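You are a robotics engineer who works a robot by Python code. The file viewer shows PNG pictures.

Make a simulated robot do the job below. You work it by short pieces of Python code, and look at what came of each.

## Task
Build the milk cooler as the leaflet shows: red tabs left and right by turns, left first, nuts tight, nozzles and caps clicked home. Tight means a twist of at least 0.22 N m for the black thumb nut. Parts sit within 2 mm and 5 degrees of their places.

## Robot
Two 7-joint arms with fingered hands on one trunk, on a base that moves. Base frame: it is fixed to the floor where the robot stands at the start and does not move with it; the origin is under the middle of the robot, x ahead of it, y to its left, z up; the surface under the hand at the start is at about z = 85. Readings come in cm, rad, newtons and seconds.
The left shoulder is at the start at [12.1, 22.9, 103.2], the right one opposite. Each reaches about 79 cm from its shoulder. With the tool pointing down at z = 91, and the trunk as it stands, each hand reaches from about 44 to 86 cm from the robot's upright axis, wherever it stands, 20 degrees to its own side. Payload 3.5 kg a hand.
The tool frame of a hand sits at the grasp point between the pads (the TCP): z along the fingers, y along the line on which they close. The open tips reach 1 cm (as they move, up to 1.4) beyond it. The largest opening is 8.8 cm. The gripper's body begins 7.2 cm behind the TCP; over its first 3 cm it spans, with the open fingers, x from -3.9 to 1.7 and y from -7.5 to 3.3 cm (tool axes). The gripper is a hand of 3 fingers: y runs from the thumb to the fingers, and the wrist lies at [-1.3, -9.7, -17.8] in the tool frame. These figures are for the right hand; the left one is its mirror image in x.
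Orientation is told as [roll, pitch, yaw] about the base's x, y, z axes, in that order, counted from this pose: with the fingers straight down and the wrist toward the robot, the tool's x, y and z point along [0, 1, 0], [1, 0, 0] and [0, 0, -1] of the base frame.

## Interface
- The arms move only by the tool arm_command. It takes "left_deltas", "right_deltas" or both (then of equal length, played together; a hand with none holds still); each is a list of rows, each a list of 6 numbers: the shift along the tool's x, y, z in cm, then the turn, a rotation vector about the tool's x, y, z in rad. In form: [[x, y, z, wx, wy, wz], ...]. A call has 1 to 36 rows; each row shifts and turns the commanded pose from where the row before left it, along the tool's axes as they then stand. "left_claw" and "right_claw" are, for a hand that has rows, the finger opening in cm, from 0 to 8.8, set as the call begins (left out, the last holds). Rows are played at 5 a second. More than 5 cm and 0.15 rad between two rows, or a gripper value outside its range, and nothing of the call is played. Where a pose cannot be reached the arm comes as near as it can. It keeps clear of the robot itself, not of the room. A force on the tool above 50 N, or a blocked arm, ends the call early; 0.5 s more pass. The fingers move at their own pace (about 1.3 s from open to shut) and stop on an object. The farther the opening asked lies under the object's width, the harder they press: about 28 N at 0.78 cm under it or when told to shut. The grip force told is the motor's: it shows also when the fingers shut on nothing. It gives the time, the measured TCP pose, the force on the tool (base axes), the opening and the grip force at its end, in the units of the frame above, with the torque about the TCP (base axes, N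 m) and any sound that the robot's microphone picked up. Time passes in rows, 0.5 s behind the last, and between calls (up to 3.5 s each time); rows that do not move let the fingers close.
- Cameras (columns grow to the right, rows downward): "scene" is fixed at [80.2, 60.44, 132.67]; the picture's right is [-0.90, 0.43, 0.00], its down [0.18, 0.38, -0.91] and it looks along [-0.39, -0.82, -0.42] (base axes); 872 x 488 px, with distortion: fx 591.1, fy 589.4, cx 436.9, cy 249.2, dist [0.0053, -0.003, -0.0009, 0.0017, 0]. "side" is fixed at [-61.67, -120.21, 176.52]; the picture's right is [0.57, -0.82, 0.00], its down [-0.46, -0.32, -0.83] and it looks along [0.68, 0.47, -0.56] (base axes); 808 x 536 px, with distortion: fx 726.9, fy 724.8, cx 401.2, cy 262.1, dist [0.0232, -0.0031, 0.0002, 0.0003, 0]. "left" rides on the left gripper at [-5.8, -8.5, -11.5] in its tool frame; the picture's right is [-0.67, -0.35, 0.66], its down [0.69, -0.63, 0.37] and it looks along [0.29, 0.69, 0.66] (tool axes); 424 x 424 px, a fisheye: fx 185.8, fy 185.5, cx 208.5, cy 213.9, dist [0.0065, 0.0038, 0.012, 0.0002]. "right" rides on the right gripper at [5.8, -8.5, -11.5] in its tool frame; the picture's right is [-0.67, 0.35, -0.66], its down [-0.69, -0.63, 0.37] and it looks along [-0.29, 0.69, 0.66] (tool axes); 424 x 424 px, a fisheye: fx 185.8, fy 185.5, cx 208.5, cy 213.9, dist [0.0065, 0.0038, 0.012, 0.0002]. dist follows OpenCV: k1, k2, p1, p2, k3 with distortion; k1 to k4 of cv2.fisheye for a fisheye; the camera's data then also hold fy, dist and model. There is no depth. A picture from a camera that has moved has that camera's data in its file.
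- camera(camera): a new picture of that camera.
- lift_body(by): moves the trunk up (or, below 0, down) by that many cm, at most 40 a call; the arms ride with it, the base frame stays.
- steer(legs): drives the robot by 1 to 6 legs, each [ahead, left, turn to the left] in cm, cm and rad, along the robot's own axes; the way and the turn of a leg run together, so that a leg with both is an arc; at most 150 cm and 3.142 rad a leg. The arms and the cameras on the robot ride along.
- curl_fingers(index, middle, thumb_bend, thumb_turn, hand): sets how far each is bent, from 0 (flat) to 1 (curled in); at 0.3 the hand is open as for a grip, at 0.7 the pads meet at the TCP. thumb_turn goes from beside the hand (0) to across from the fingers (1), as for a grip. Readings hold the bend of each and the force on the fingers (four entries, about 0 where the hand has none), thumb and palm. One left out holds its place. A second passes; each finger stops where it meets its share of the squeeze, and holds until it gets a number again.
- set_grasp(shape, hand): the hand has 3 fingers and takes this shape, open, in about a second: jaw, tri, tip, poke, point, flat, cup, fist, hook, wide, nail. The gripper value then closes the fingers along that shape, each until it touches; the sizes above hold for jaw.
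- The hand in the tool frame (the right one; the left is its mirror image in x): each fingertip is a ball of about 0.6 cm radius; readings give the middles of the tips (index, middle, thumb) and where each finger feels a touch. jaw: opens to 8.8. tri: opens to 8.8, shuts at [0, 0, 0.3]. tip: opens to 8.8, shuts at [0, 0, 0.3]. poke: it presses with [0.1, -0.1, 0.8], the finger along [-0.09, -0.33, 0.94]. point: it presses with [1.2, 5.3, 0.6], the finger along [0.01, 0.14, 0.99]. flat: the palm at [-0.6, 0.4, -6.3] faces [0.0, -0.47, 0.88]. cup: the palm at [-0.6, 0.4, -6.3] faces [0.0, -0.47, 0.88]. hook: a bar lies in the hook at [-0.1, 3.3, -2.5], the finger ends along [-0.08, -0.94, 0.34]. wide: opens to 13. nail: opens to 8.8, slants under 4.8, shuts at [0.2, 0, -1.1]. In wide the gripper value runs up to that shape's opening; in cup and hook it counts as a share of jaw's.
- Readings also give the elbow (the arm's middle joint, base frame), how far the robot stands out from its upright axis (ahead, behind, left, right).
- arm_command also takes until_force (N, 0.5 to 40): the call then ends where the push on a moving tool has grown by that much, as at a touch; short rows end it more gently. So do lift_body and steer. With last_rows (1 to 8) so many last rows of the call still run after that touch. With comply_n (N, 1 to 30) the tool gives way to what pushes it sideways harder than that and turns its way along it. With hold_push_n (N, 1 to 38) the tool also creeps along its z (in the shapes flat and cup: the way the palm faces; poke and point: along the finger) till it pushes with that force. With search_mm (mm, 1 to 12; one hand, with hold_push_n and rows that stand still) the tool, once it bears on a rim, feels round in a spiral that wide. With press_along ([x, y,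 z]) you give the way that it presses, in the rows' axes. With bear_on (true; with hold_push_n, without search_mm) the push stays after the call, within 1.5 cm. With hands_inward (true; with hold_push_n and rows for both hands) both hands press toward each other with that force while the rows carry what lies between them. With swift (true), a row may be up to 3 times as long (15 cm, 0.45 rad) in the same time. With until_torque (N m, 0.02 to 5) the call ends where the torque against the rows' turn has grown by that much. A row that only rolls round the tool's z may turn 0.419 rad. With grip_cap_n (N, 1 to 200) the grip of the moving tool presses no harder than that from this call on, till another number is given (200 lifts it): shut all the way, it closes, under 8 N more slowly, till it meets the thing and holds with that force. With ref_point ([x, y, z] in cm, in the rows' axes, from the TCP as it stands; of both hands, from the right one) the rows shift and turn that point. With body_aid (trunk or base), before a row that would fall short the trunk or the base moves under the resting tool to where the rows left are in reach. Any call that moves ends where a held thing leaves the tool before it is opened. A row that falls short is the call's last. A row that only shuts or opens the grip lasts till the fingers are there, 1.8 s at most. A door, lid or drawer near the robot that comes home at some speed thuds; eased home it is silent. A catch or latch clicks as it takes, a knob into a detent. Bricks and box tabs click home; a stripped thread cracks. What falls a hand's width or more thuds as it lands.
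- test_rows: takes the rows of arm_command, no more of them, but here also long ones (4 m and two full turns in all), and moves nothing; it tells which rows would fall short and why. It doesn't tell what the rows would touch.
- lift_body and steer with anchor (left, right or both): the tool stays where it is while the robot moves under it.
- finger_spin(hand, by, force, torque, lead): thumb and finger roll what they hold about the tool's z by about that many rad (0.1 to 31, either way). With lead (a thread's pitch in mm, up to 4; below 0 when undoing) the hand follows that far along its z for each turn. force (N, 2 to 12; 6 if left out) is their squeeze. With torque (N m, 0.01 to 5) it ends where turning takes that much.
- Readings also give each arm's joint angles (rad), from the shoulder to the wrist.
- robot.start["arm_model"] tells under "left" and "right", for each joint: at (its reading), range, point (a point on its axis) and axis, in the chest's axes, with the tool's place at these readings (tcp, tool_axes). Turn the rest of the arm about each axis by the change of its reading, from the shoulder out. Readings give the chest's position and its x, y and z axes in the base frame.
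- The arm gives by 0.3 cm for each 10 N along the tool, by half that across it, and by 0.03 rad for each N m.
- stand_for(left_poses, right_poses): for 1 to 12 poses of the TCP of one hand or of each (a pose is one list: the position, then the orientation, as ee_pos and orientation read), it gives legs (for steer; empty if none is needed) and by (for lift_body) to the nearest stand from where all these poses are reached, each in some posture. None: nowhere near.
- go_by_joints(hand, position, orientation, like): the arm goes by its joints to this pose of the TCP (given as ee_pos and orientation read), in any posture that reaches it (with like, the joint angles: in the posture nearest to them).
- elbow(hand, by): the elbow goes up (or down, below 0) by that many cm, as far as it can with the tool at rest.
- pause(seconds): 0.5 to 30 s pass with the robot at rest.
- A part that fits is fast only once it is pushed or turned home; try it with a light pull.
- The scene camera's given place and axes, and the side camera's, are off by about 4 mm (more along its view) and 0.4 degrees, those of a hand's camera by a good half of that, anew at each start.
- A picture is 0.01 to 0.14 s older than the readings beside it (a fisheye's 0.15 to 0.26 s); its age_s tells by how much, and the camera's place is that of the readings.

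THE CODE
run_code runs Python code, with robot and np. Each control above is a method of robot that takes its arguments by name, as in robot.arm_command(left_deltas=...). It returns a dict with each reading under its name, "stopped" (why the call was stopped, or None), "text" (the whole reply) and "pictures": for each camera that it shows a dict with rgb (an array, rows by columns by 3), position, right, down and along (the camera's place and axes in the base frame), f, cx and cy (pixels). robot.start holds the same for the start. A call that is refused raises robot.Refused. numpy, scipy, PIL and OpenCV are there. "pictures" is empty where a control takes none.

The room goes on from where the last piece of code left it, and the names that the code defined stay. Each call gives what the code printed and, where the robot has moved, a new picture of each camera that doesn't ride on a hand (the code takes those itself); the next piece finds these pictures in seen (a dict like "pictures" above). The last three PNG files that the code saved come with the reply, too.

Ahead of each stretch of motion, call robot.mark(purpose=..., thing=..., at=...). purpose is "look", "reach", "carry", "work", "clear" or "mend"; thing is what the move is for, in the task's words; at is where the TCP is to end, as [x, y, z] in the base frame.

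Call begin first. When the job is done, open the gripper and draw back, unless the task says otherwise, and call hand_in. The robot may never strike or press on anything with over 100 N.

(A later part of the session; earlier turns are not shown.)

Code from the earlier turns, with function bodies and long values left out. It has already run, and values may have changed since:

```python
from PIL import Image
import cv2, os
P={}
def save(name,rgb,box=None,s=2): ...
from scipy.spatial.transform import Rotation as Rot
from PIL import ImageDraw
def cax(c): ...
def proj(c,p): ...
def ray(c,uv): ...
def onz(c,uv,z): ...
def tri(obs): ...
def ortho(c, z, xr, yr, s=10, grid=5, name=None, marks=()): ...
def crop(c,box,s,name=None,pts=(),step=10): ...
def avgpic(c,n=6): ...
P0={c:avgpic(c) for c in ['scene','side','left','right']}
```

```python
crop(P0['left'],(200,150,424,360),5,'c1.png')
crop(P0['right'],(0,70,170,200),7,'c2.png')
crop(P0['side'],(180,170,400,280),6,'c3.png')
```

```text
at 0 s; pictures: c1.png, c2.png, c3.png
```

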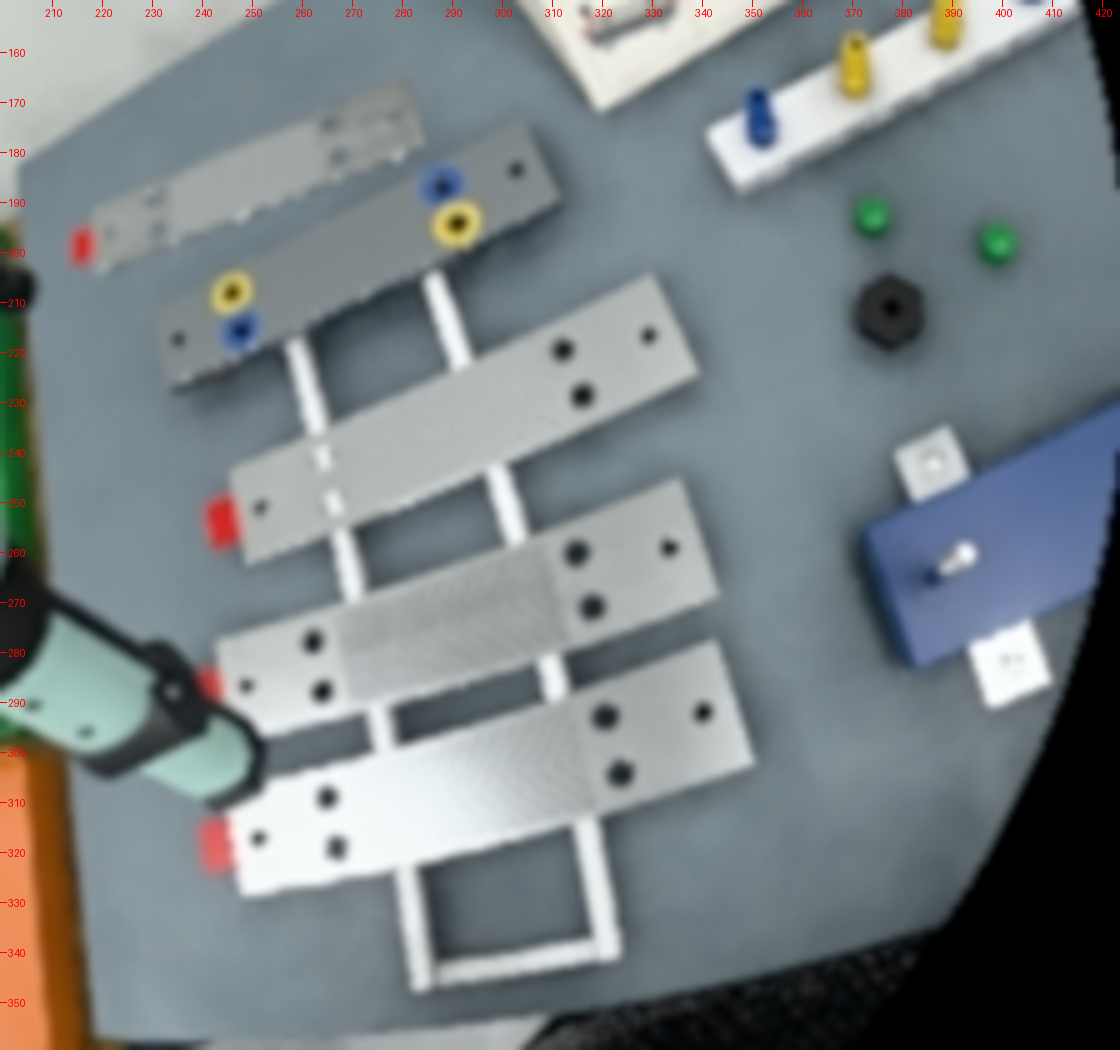

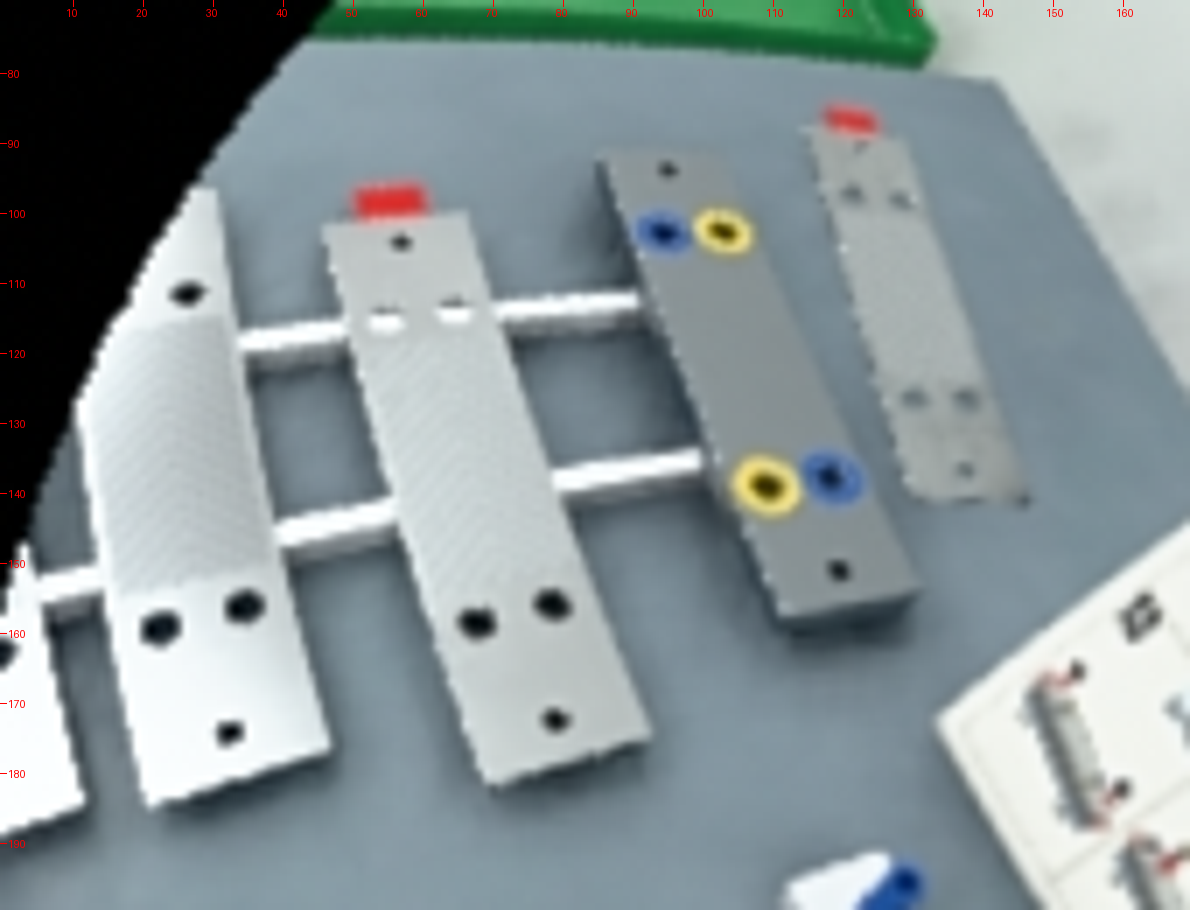

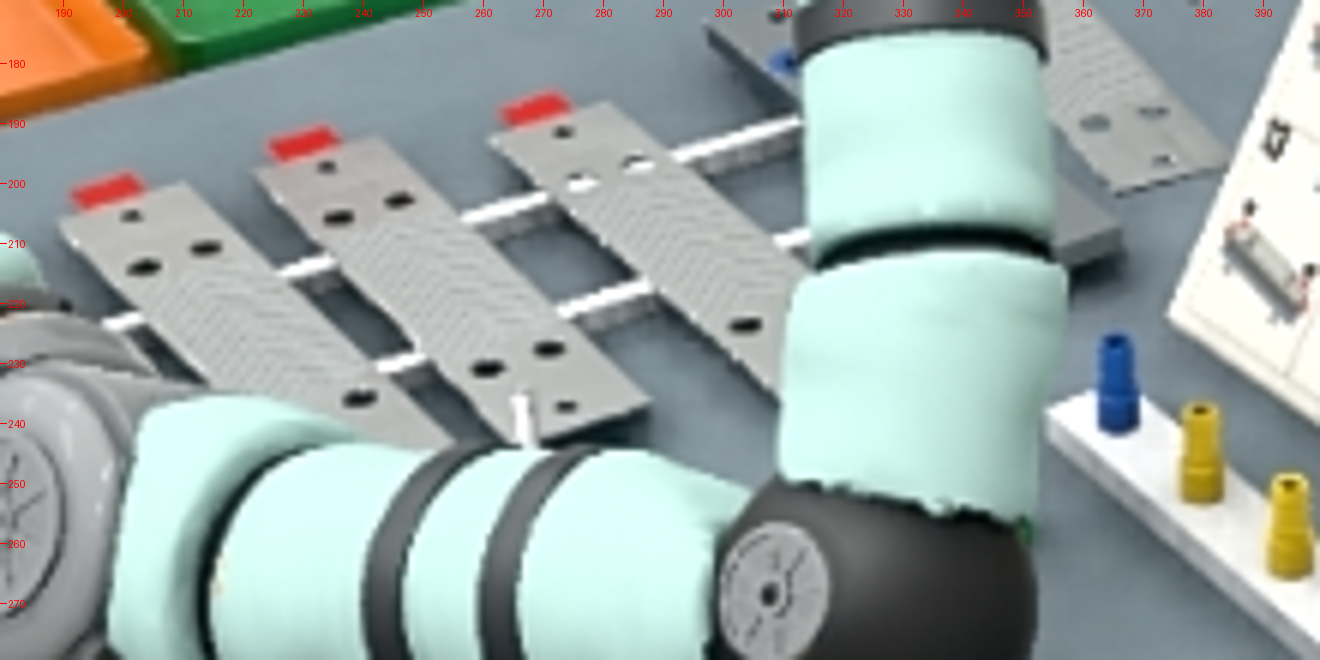

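```python
crop(P0['side'],(290,300,530,470),5.5,'c1.png')
crop(P0['side'],(500,310,670,440),7,'c2.png')
crop(P0['right'],(90,295,290,424),6,'c3.png')
```

```text
at 0 s; pictures: c1.png, c2.png, c3.png
```

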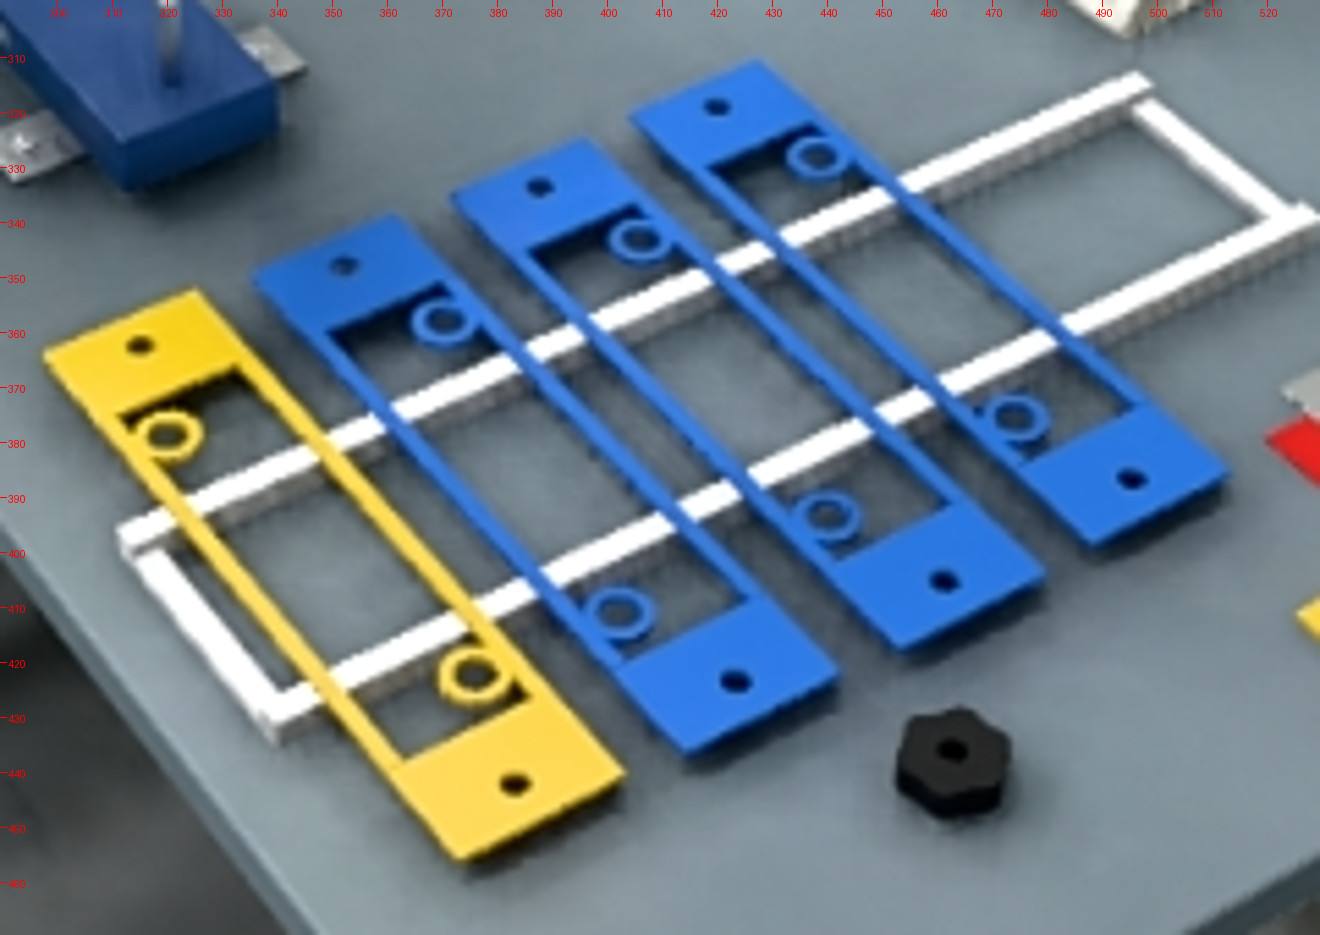

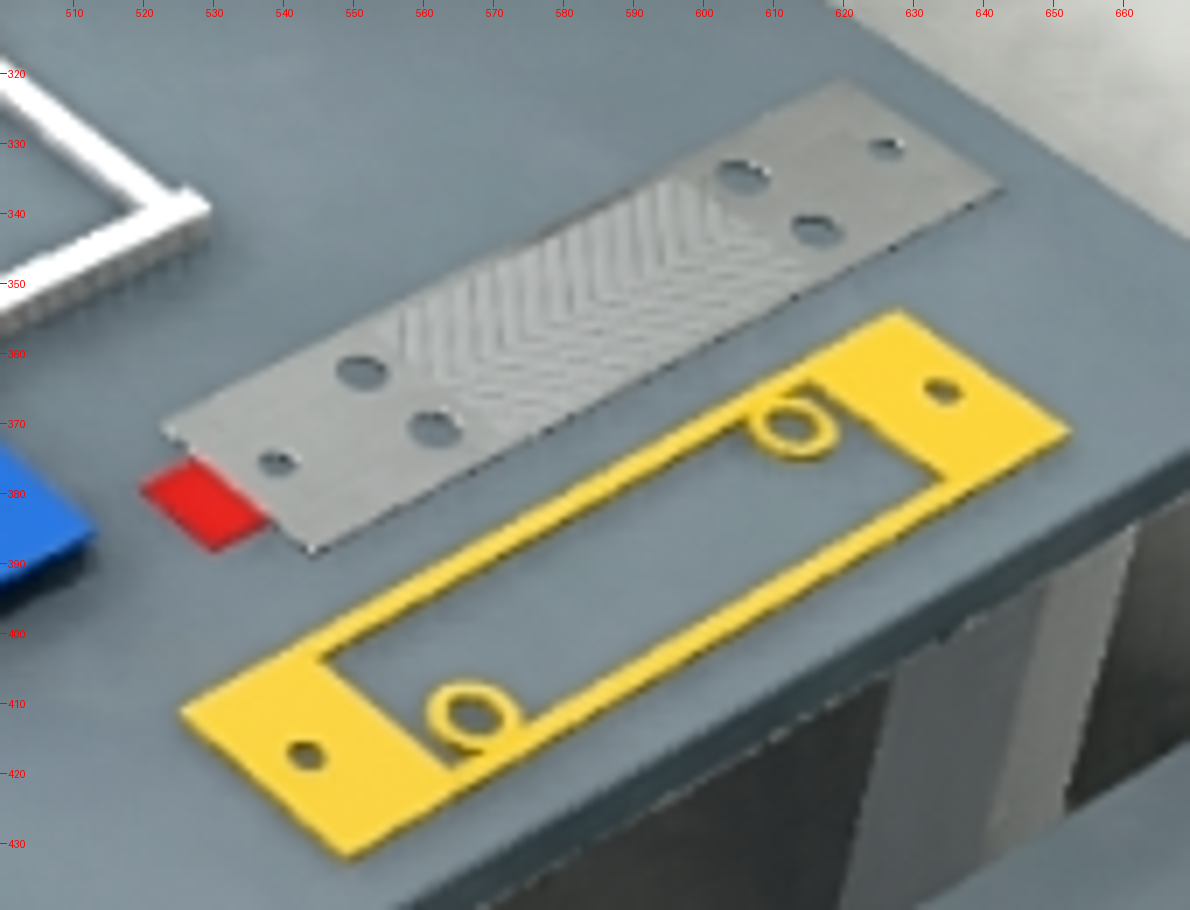

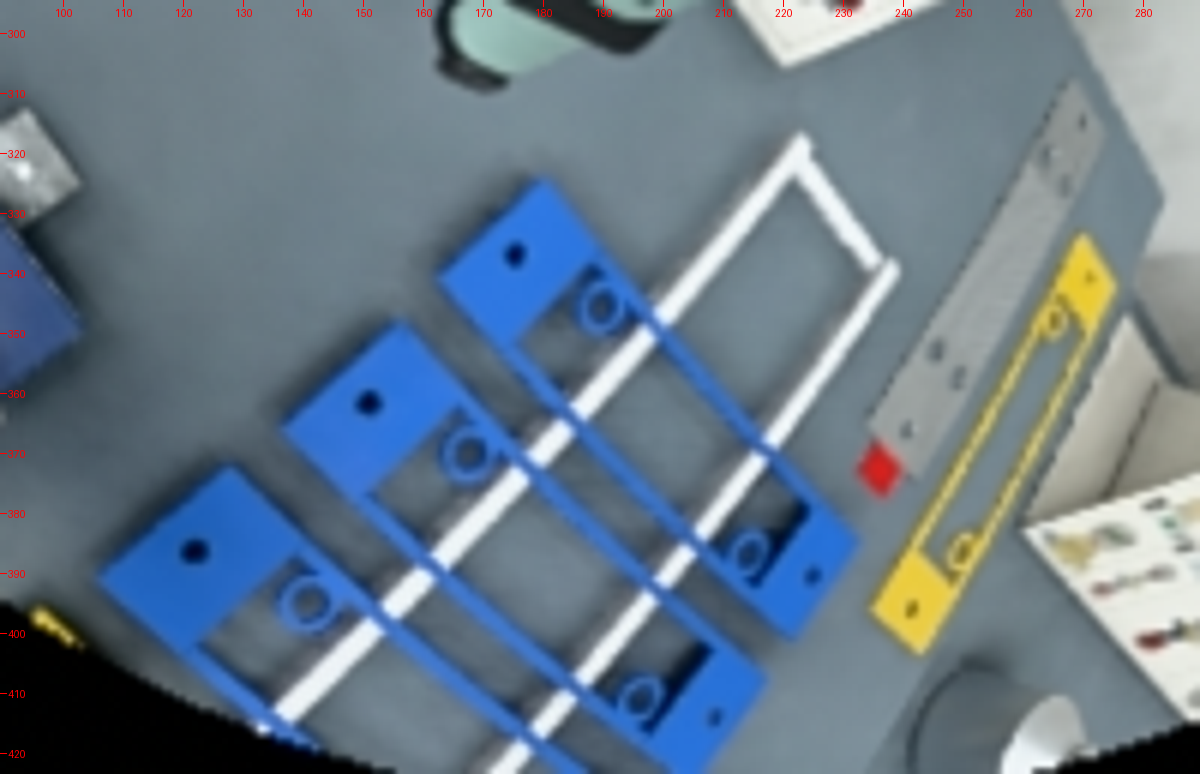

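```python
from scipy.optimize import least_squares
OBS=[]
def add(cam,org,s,d):
    for k,v in d.items(): OBS.append([cam,k,np.array(org)+np.array(v,float)/s-.5])
add('left',(200,150),5,dict(A_L=(259,838),A_R=(703,712),A_Lf=(327,797),A_Ln=(336,849),A_Rf=(605,716),A_Rn=(620,773),B_L=(247,686),B_R=(669,548),B_Lf=(313,641),B_Ln=(322,692),B_Rf=(576,553),B_Rn=(592,607),C_L=(261,508),C_R=(649,335),C_Rf=(563,349),C_Rn=(582,395),T_L=(179,340),T_R=(516,170),T_Lf=(232,292),T_Ln=(241,331),T_Rf=(443,187),T_Rn=(458,223),D_L=(109,233),D_R=(395,117),D_Lf=(154,200),D_Ln=(159,230),D_Rf=(330,124),D_Rn=(337,157),nut1=(891,308),cap1=(873,215),cap2=(997,242),sLt=(964,554),sLb=(932,577),bLF=(933,463),bLN=(1012,659),n1=(757,96),n2=(855,43)))
add('right',(0,70),7,dict(B_R=(230,732),B_Rn=(160,628),B_Rf=(244,606),B_Lf=(187,293),C_L=(401,242),C_R=(555,720),C_Rn=(477,622),C_Rf=(552,604),T_L=(668,170),T_R=(839,571),T_Ln=(664,233),T_Lf=(723,231),T_Rn=(767,486),T_Rf=(830,477),D_R=(964,470),D_Rn=(914,398),D_Rf=(967,398),D_Ln=(852,194),D_Lf=(901,199)))
add('right',(0,180),5,dict(sLt=(36,181),sLb=(85,254),sRt=(437,925),sRb=(416,855),nut1=(405,234),cap1=(520,232),cap2=(491,384),bLF=(230,286),bRF=(469,718),bRN=(262,857),bLN=(8,385),n1=(646,81),n2=(712,207),n3=(786,335),n4=(860,461)))
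add('right',(90,295),6,dict(G3_L=(515,254),G3_R=(813,576),G2_L=(369,403),G2_R=(715,716),G1_L=(194,551),E_L=(907,430),E_R=(1082,121),Y2_L=(912,609),Y2_R=(1090,277)))
add('side',(180,170),6,dict(A_L=(132,216),A_Ln=(145,267),A_Lf=(206,248),A_Rf=(359,399),B_L=(326,167),B_R=(567,406),B_Ln=(339,218),B_Lf=(399,200),B_Rn=(487,369),B_Rf=(549,349),C_L=(563,132),C_Rn=(745,326),D_R=(1163,160),D_Rn=(1095,123),D_Rf=(1154,112),sLt=(521,398)))
add('side',(260,220),6,dict(n1=(636,42),n2=(721,110),n3=(809,184),n4=(904,260),sRb=(367,570),bRN=(205,637),bRF=(460,535)))
add('side',(290,300),5.5,dict(Y1_L=(140,346),Y1_R=(515,784),G1_L=(344,266),G1_R=(736,682),G2_L=(540,187),G2_R=(944,581),G3_L=(717,107),G3_R=(1132,479),nut2=(952,750)))
add('side',(500,310),7,dict(E_L=(277,463),E_R=(886,148),Y2_L=(307,755),Y2_R=(943,391)))
add('scene',(340,110),6,dict(sLt=(962,645),sLb=(953,848),sRt=(852,410),sRb=(847,574),nut1=(548,853),nut2=(635,311),cap1=(397,838),cap2=(521,771),bLF=(787,890),bLN=(1089,884),bRF=(727,672),bRN=(995,665),G3_L=(386,530),G3_R=(377,355),G2_L=(588,525),G2_R=(553,351),G1_L=(792,520),G1_R=(730,348),Y1_L=(990,519),Y1_R=(903,347),Y2_L=(317,322),E_L=(169,378),n1=(177,777),n2=(184,703),n3=(191,628),n4=(197,567)))
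add('scene',(160,60),2.6,dict(A_R=(934,595),A_L=(1039,818),A_Rf=(929,631),A_Rn=(973,628),A_Lf=(990,769),A_Ln=(1041,767),B_R=(812,594),B_L=(869,818),B_Rf=(799,630),B_Rn=(844,628),B_Lf=(830,768),B_Ln=(881,766),C_R=(652,579),C_L=(671,792),C_Rf=(633,613),C_Rn=(676,611),T_R=(465,591),T_L=(426,818),T_Rf=(437,627),T_Rn=(482,625),T_Lf=(408,768),T_Ln=(461,765),D_R=(302,672),D_L=(135,940),D_Rf=(254,713),D_Rn=(300,714),D_Lf=(146,877),D_Ln=(201,880)))
names=sorted(set(o[1] for o in OBS)); cams=['scene','side','left','right']
X0=np.array([tri([(P0[o[0]],o[2]) for o in OBS if o[1]==n])[0] for n in names])
def adj(c,d):
    # d: shift (camera axes, cm) and rotation (camera axes, rad)
    M=cax(c); e=dict(c); e['position']=c['position']+np.asarray(d[:3])@M
    M2=Rot.from_rotvec(d[3:6]).as_matrix().T@M
    e['right'],e['down'],e['along']=M2; return e
sig={'scene':[.4,.4,.8,.007,.007,.007],'side':[.4,.4,.8,.007,.007,.007],'left':[.2,.2,.3,.004,.004,.004],'right':[.2,.2,.3,.004,.004,.004]}
def res(x):
    D=x[:24].reshape(4,6); X=x[24:].reshape(-1,3); r=[]
    for i,c in enumerate(cams):
        e=adj(P0[c],D[i]); ob=[o for o in OBS if o[0]==c]
        r.append(((proj(e,X[[names.index(o[1]) for o in ob]])-np.array([o[2] for o in ob]))/.3).ravel()); r.append(D[i]/sig[c])
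    return np.concatenate(r)
s=least_squares(res,np.r_[np.zeros(24),X0.ravel()],loss='soft_l1')
CAL=dict(zip(cams,s.x[:24].reshape(4,6))); X=dict(zip(names,s.x[24:].reshape(-1,3)))
print(CAL, np.sqrt(np.mean(s.fun**2)))
for n in names: print(n,X[n], [ (o[0],np.round(proj(adj(P0[o[0]],CAL[o[0]]),X[n])-o[2],1).tolist()) for o in OBS if o[1]==n and np.abs(proj(adj(P0[o[0]],CAL[o[0]]),X[n])-o[2]).max()>.5])
for p in ['A','B','C','D','E','T','G1','G2','G3','Y1','Y2']:
    a,b=X[p+'_L'],X[p+'_R']; print(p,(a+b)/2,np.linalg.norm(a-b),np.degrees(np.arctan2(-(a-b)[0],(a-b)[1])))
for q in 'tb':
    a,b=X['sL'+q],X['sR'+q]; print(q,(a+b)/2,np.linalg.norm(a-b),np.degrees(np.arctan2(-(a-b)[0],(a-b)[1])))
```

```text
{'scene': array([ 0.05 ,  0.012,  0.077, -0.   , -0.007,  0.003]), 'side': array([-0.092,  0.343,  0.529, -0.001,  0.001, -0.002]), 'left': array([-0.088,  0.084,  0.153, -0.004,  0.003,  0.001]), 'right': array([ 0.247,  0.054, -0.023, -0.001,  0.   , -0.   ])} 0.5622959720815897
A_L [40.18  10.896 86.401] []
A_Lf [40.041  6.426 86.423] []
A_Ln [37.533  7.355 86.387] []
A_R [ 32.568 -10.797  86.398] []
A_Rf [35.246 -7.136 86.376] []
A_Rn [32.695 -6.256 86.403] []
B_L [47.719  7.343 86.415] []
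B_Lf [47.431  2.812 86.421] []
B_Ln [44.942  3.785 86.41 ] []
B_R [ 39.436 -14.124  86.438] []
B_Rf [ 42.237 -10.569  86.39 ] []
B_Rn [39.7   -9.616 86.395] []
C_L [55.681  1.263 86.456] []
C_R [ 47.744 -20.273  86.474] []
C_Rf [ 50.498 -16.683  86.462] []
C_Rn [ 47.996 -15.774  86.448] []
D_L [81.419 -0.238 85.326] []
D_Lf [80.462 -4.51  85.433] []
D_Ln [78.107 -3.32  85.313] []
D_R [ 70.014 -20.109  85.451] []
D_Rf [ 73.355 -16.996  85.391] []
D_Rn [ 71.014 -15.693  85.421] []
E_L [ 33.169 -84.816  85.273] []
E_R [ 54.581 -93.085  85.29 ] []
G1_L [ 18.743 -53.208  86.487] []
G1_R [ 10.473 -74.632  86.412] []
G2_L [ 25.974 -56.24   86.477] []
G2_R [ 17.688 -77.629  86.44 ] []
G3_L [ 33.276 -58.82   86.508] []
G3_R [ 24.965 -80.248  86.493] []
T_L [67.725 -0.528 87.498] []
T_Lf [67.461 -5.004 87.494] []
T_Ln [64.95  -4.059 87.506] []
T_R [ 59.477 -21.916  87.517] []
T_Rf [ 62.236 -18.392  87.485] []
T_Rn [ 59.765 -17.454  87.494] []
Y1_L [ 11.737 -50.131  86.432] []
Y1_R [  3.455 -71.509  86.364] []
Y2_L [ 24.148 -89.957  85.331] []
Y2_R [ 45.688 -97.926  85.308] []
bLF [ 33.473 -25.814  85.61 ] []
bLN [ 24.852 -22.382  85.538] [('left', [-0.5, 1.1])]
bRF [ 27.026 -42.561  85.668] [('side', [-0.3, 0.6]), ('scene', [-0.3, -0.5])]
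bRN [ 18.191 -39.098  85.592] []
cap1 [ 43.381 -32.756  86.415] []
cap2 [ 37.821 -35.85   86.405] [('left', [0.3, -0.5])]
n1 [ 50.601 -32.373  90.081] []
n2 [ 48.464 -37.948  90.049] []
n3 [ 46.258 -43.535  90.151] []
n4 [ 44.105 -49.089  90.09 ] []
nut1 [ 39.749 -29.507  86.57 ] []
nut2 [ 11.831 -81.386  86.481] []
sLb [ 30.057 -21.834  87.985] []
sLt [ 30.085 -21.752  94.503] [('side', [0.2, -0.9])]
sRb [ 21.864 -43.149  88.016] [('scene', [0.1, 0.8])]
sRt [ 21.688 -43.372  94.201] []
A [36.374  0.049 86.399] 22.99001431790435 -19.336607904821122
B [43.577 -3.39  86.427] 23.009526468613522 -21.099186223410157
C [51.713 -9.505 86.465] 22.95171428576422 -20.23398056752257
D [ 75.716 -10.174  85.389] 22.911493760275103 -29.85300299526059
E [ 43.875 -88.951  85.282] 22.95338868432844 68.88441136227266
T [ 63.601 -11.222  87.507] 22.923687493356816 -21.0886849281519
G1 [ 14.608 -63.92   86.45 ] 22.964419966847675 -21.108555572381558
G2 [ 21.831 -66.934  86.458] 22.937171508184846 -21.17530997412901
G3 [ 29.12  -69.534  86.5  ] 22.98296437214039 -21.19992602753972
Y1 [  7.596 -60.82   86.398] 22.926591410693597 -21.17504028837152
Y2 [ 34.918 -93.942  85.32 ] 22.966571675315958 69.69693638385088
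t [ 25.886 -32.562  94.352] 23.19540614669786 -21.225164482781413
b [ 25.96  -32.491  88.001] 22.835581933017515 -21.025445062056924
at 0 s; pictures: none, as the robot has not moved
```

```python
TH=np.radians(-21.1); U=np.array([np.cos(TH),np.sin(TH),0]); V=np.array([-np.sin(TH),np.cos(TH),0]); O=np.array([25.93,-32.52,0]); Z=np.array([0,0,1.])
def W(u,v,z=0): return O+u*U+v*V+z*Z
def T(p): p=np.asarray(p,float); return np.stack([(p-O)@U,(p-O)@V,p[...,2]],-1)
def cal(c,n): return adj(c,CAL[n])
def orth(c,ctr,ang,hu,hv,s=40,grid=1,name=None,marks=(),circ=(),Rm=None):
    # local frame: up = (cos ang, sin ang), left = perpendicular
    a=np.array([np.cos(ang),np.sin(ang),0]); b=np.array([-np.sin(ang),np.cos(ang),0]); ctr=np.asarray(ctr,float)
    if Rm is not None: a,b=Rm
    us=hu-(np.arange(int(2*hu*s))+.5)/s; vs=hv-(np.arange(int(2*hv*s))+.5)/s
    A,B=np.meshgrid(us,vs,indexing='ij'); uv=proj(c,ctr+A[...,None]*a+B[...,None]*b).astype(np.float32)
    I=Image.fromarray(cv2.remap(c['rgb'],uv[...,0],uv[...,1],cv2.INTER_CUBIC)); D=ImageDraw.Draw(I,'RGBA')
    if grid:
        for x in np.arange(-np.floor(hu/grid)*grid,hu,grid):
            v=(hu-x)*s; D.line([(0,v),(I.width,v)],fill=(255,0,255,45)); D.text((2,v),'%g'%x,fill=(255,0,0,255))
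        for y in np.arange(-np.floor(hv/grid)*grid,hv,grid):
            u=(hv-y)*s; D.line([(u,0),(u,I.height)],fill=(255,0,255,45)); D.text((u+1,2),'%g'%y,fill=(255,0,0,255))
    for m in marks:
        u=(hv-m[1])*s; v=(hu-m[0])*s; D.line([(u-5,v),(u+5,v)],fill=(0,255,0,255)); D.line([(u,v-5),(u,v+5)],fill=(0,255,0,255))
    for m in circ:
        u=(hv-m[1])*s; v=(hu-m[0])*s; r=m[2]*s; D.ellipse([u-r,v-r,u+r,v+r],outline=(0,255,0,255))
    if name: I.save(name)
    return I
def stack(L,name,horiz=False):
    if horiz:
        I=Image.new('RGB',(sum(i.width for i in L),max(i.height for i in L))); x=0
        for i in L: I.paste(i,(x,0)); x+=i.width
    else:
        I=Image.new('RGB',(max(i.width for i in L),sum(i.height for i in L))); y=0
        for i in L: I.paste(i,(0,y)); y+=i.height
    I.save(name); return I
PART={}
for p in ['A','B','C','D','E','T','G1','G2','G3','Y1','Y2']:
    a,b=X[p+'_L'],X[p+'_R']; PART[p]=((a+b)/2,np.arctan2(-(a-b)[0],(a-b)[1])); print(p,T(PART[p][0]),np.degrees(PART[p][1]-TH))
for n in ['nut1','nut2','cap1','cap2','n1','n2','n3','n4','sLt','sRt','sLb','sRb']: print(n,T(X[n]))
print('robot',T([0,0,0]))
C0={n:cal(P0[n],n) for n in P0}
stack([orth(C0['scene'],*PART['B'],4,16),orth(C0['scene'],*PART['T'],4,16),orth(C0['side'],*PART['Y1'],4,16),orth(C0['side'],*PART['E'],4,16)],'c1.png')
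stack([orth(C0['right'],W(0,0,88),TH,6,16),orth(C0['scene'],W(0,0,88),TH,6,16)],'c2.png')
crop(P0['scene'],(180,300,310,450),8,'c3.png')
```

```text
A [-1.981 34.145 86.399] 1.7633920951788795
B [ 5.977 33.529 86.427] 0.000813776589843097
C [15.769 30.754 86.465] 0.8660194324774332
D [38.404 38.771 85.389] -8.753002995260589
E [ 37.057 -46.187  85.282] 89.98441136227265
T [27.478 33.431 87.507] 0.01131507184810237
G1 [  0.741 -33.371  86.45 ] -0.008555572381555954
G2 [  8.565 -33.583  86.458] -0.07530997412900856
G3 [ 16.301 -33.384  86.5  ] -0.09992602753972024
Y1 [ -6.917 -33.003  86.398] -0.07504028837151752
Y2 [ 30.497 -54.068  85.32 ] 90.79693638385088
nut1 [11.808  7.786 86.57 ]
nut2 [  4.438 -50.666  86.481]
cap1 [16.366  6.062 86.415]
cap2 [12.293  1.175 86.405]
n1 [22.964  9.019 90.081]
n2 [22.977  3.048 90.049]
n3 [22.93  -2.958 90.151]
n4 [22.921 -8.915 90.09 ]
sLt [-0.001 11.542 94.503]
sRt [ -0.051 -11.651  94.201]
sLb [ 0.003 11.455 87.985]
sRb [  0.033 -11.38   88.016]
robot [-35.899  21.005   0.   ]
at 0 s; pictures: c1.png, c2.png, c3.png
```

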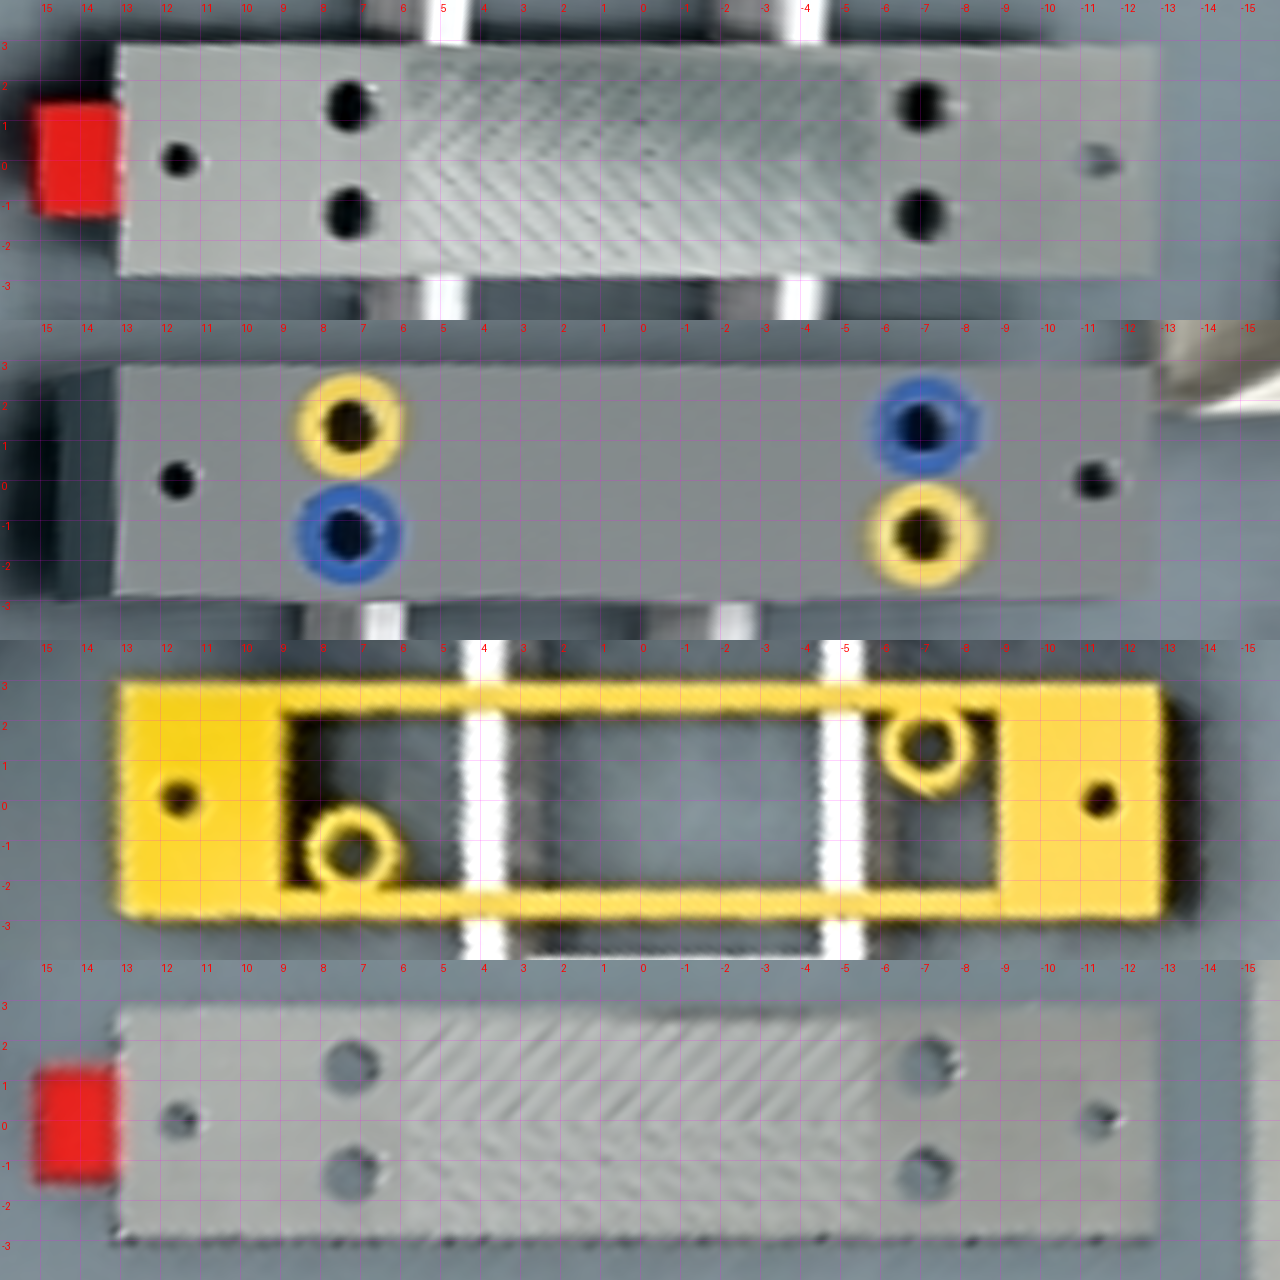

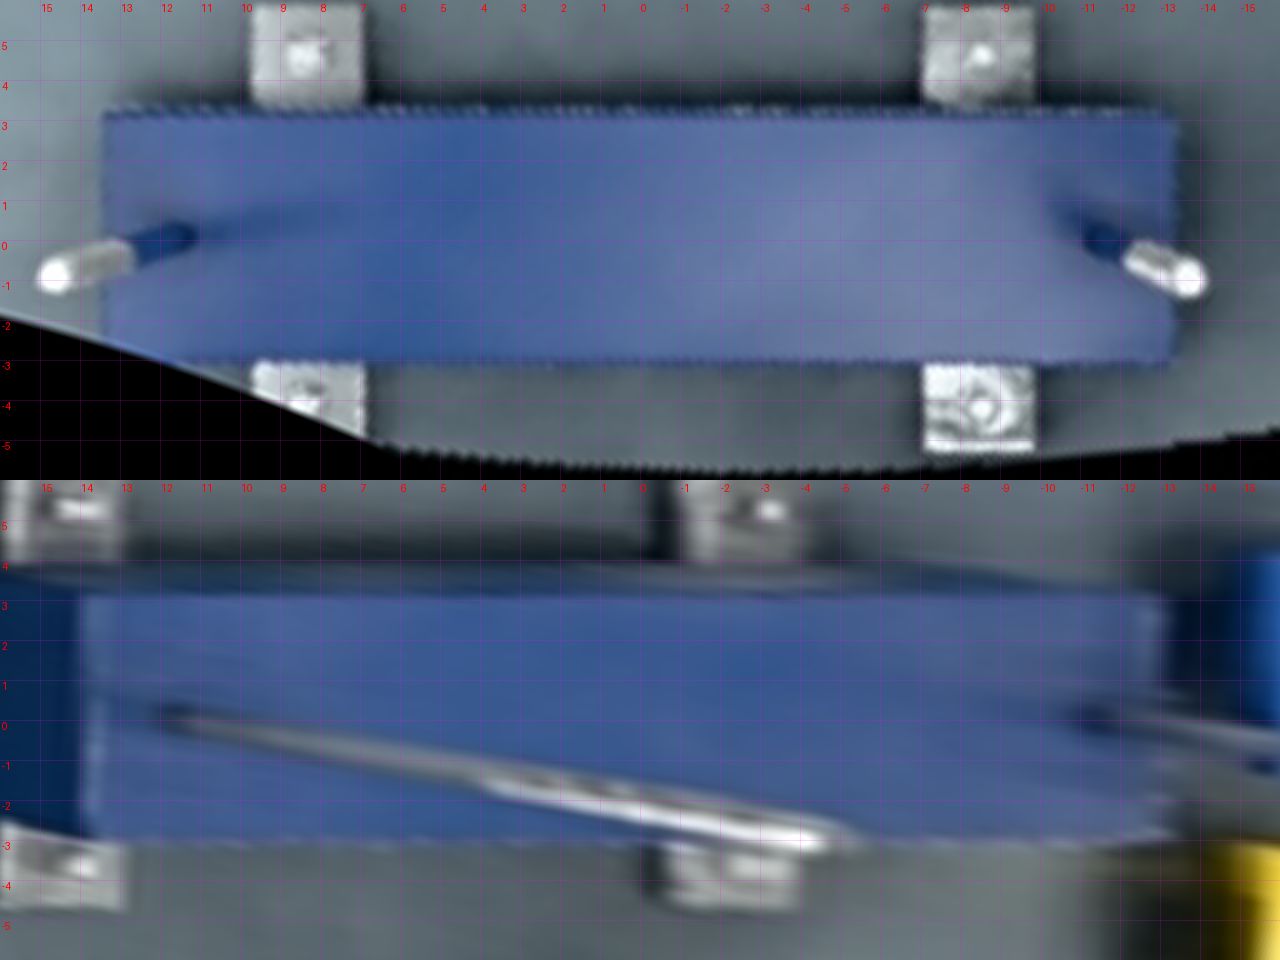

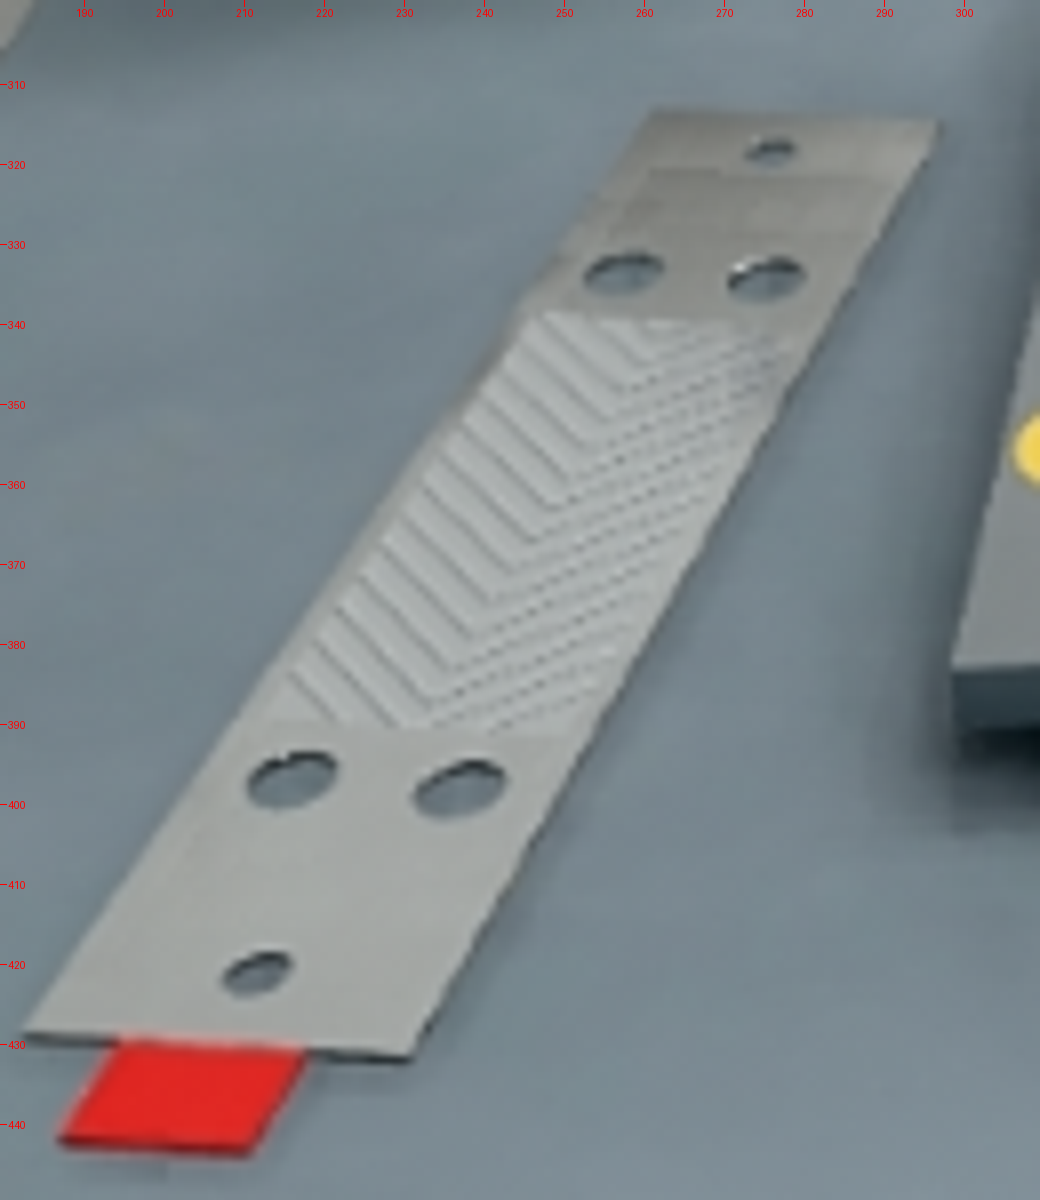

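```python
AM=robot.start['arm_model']
R0=np.array([[0,1,0],[1,0,0],[0,0,-1.]]).T   # columns: tool x,y,z in base
def Rrpy(o): return Rot.from_euler('xyz',o).as_matrix()@R0
def rpy(R): return Rot.from_matrix(R@R0.T).as_euler('xyz')
def Ry(yaw): return Rrpy([0,0,yaw])
def rv(v): return Rot.from_rotvec(v).as_matrix()
def rodr(a,t):
    K=np.array([[0,-a[2],a[1]],[a[2],0,-a[0]],[-a[1],a[0],0]]); return np.eye(3)+np.sin(t)*K+(1-np.cos(t))*K@K
MOD={}
for h in ['left','right']:
    m=AM[h]; ax=np.array(m['axis']); ax/=np.linalg.norm(ax,axis=1,keepdims=True)
    u_,_,vt=np.linalg.svd(np.array(m['tool_axes']).T)
    MOD[h]=dict(at=np.array(m['at']),rng=np.array(m['range']),pt=np.array(m['point']),ax=ax,tcp=np.array(m['tcp']),R=u_@vt)
def fk(h,q,full=False):
    m=MOD[h]; R=np.eye(3); t=np.zeros(3); pts=[];axs=[]
    for i in range(7):
        pts.append(R@m['pt'][i]+t); axs.append(R@m['ax'][i])
        Ri=rodr(m['ax'][i],q[i]-m['at'][i]); t=t+R@(m['pt'][i]-Ri@m['pt'][i]); R=R@Ri
    p=R@m['tcp']+t; Rt=R@m['R']
    return (p,Rt,np.array(pts),np.array(axs)) if full else (p,Rt)
def chest(S): return np.array(S['chest position']),np.array(S['chest axes']).T
S=robot.start; cp,cR=chest(S)
for h in MOD:
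    p,R=fk(h,S[h+'_joint angles']); print(cp+cR@p,S[h+'_ee_pos'],rpy(cR@R))
    print(fk(h,np.zeros(7),True))
def ik(h,p,R,q0,ch,n=60,qref=None,margin=.05):
    cp,cR=ch; pt=cR.T@(p-cp); Rt=cR.T@R; q=np.array(q0,float); lo=MOD[h]['rng'][:,0]+margin; hi=MOD[h]['rng'][:,1]-margin
    for i in range(n):
        a,b,pts,axs=fk(h,q,True); e=np.r_[(pt-a)/30,Rot.from_matrix(Rt@b.T).as_rotvec()]
        if np.linalg.norm(e)<2e-4 and (qref is None or i>8): break
        J=np.r_[np.cross(axs,a-pts).T/30,axs.T]
        w=np.ones(7)
        for it in range(2):
            Jw=J*w; Ji=Jw.T@np.linalg.inv(Jw@Jw.T+1e-3*np.eye(6)); dq=Ji@e
            if qref is not None: dq+=w*((np.eye(7)-Ji@Jw)@(0.2*(qref-q)))
            bad=((q+dq<lo)&(q<=lo+1e-6))|((q+dq>hi)&(q>=hi-1e-6))
            if not bad.any(): break
            w[bad]=0
        dq*=min(1,.4/(np.abs(dq).max()+1e-9)); q=np.clip(q+dq,lo,hi)
    a,b,pts,axs=fk(h,q,True); e=np.r_[(pt-a)/30,Rot.from_matrix(Rt@b.T).as_rotvec()]
    return q,np.linalg.norm(e),cp+pts@cR.T
stack([crop(P0['scene'],(370,0,560,130),7),],'c1.png')
stack([crop(P0['right'],(150,170,300,320),6),crop(P0['left'],(130,170,280,320),6)],'c2.png',True)
print(robot.stand_for(right_poses=[list(W(0,0,88))+[0,0,TH]],left_poses=[list(W(0,0,88))+[0,0,TH]]))
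```

```text
[ 39.65   -6.39  120.466] [40.04, -6.49, 120.15] [ 0.001 -0.001  0.001]
(array([  0.963,  22.834, -78.738]), array([[ 0.001,  0.801, -0.599],
       [ 1.   , -0.002, -0.001],
       [-0.002, -0.599, -0.801]]), array([[  3.66 ,  17.48 ,   0.01 ],
       [  3.663,  24.223,  -0.002],
       [  3.694,  24.208,  -9.033],
       [  6.658,  24.174, -30.106],
       [  3.802,  24.16 , -39.256],
       [  3.867,  24.131, -58.699],
       [  3.886,  24.122, -64.199]]), array([[ 0.   , -0.956, -0.294],
       [ 1.   , -0.001,  0.003],
       [-0.003,  0.002,  1.   ],
       [-0.001, -1.   ,  0.002],
       [-0.003,  0.002,  1.   ],
       [-0.002, -0.865,  0.502],
       [-0.003,  0.002,  1.   ]]))
[ 37.252 -41.474 111.985] [37.6, -41.62, 111.64] [-0.001 -0.002 -0.   ]
(array([  0.934, -22.724, -78.654]), array([[ 0.001,  0.801, -0.599],
       [ 1.   , -0.002, -0.001],
       [-0.002, -0.599, -0.801]]), array([[  3.64 , -17.12 ,   0.07 ],
       [  3.636, -23.86 ,   0.077],
       [  3.661, -23.878,  -8.963],
       [  6.623, -23.91 , -30.026],
       [  3.766, -23.926, -39.177],
       [  3.831, -23.964, -58.617],
       [  3.849, -23.973, -64.108]]), array([[-0.002, -0.955,  0.297],
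       [-1.   ,  0.001, -0.003],
       [ 0.003, -0.002, -1.   ],
       [-0.001, -1.   ,  0.002],
       [ 0.003, -0.002, -1.   ],
       [ 0.001, -0.867, -0.499],
       [ 0.003, -0.002, -1.   ]]))
{'stopped': None, 'text': 'legs: [[-15.0, -15.0, 0.0]]\nby: 0.0', 'legs': [[-15.0, -15.0, 0.0]], 'by': 0.0, 'pictures': {}}
at 0 s; pictures: scene, side, c1.png, c2.png
```

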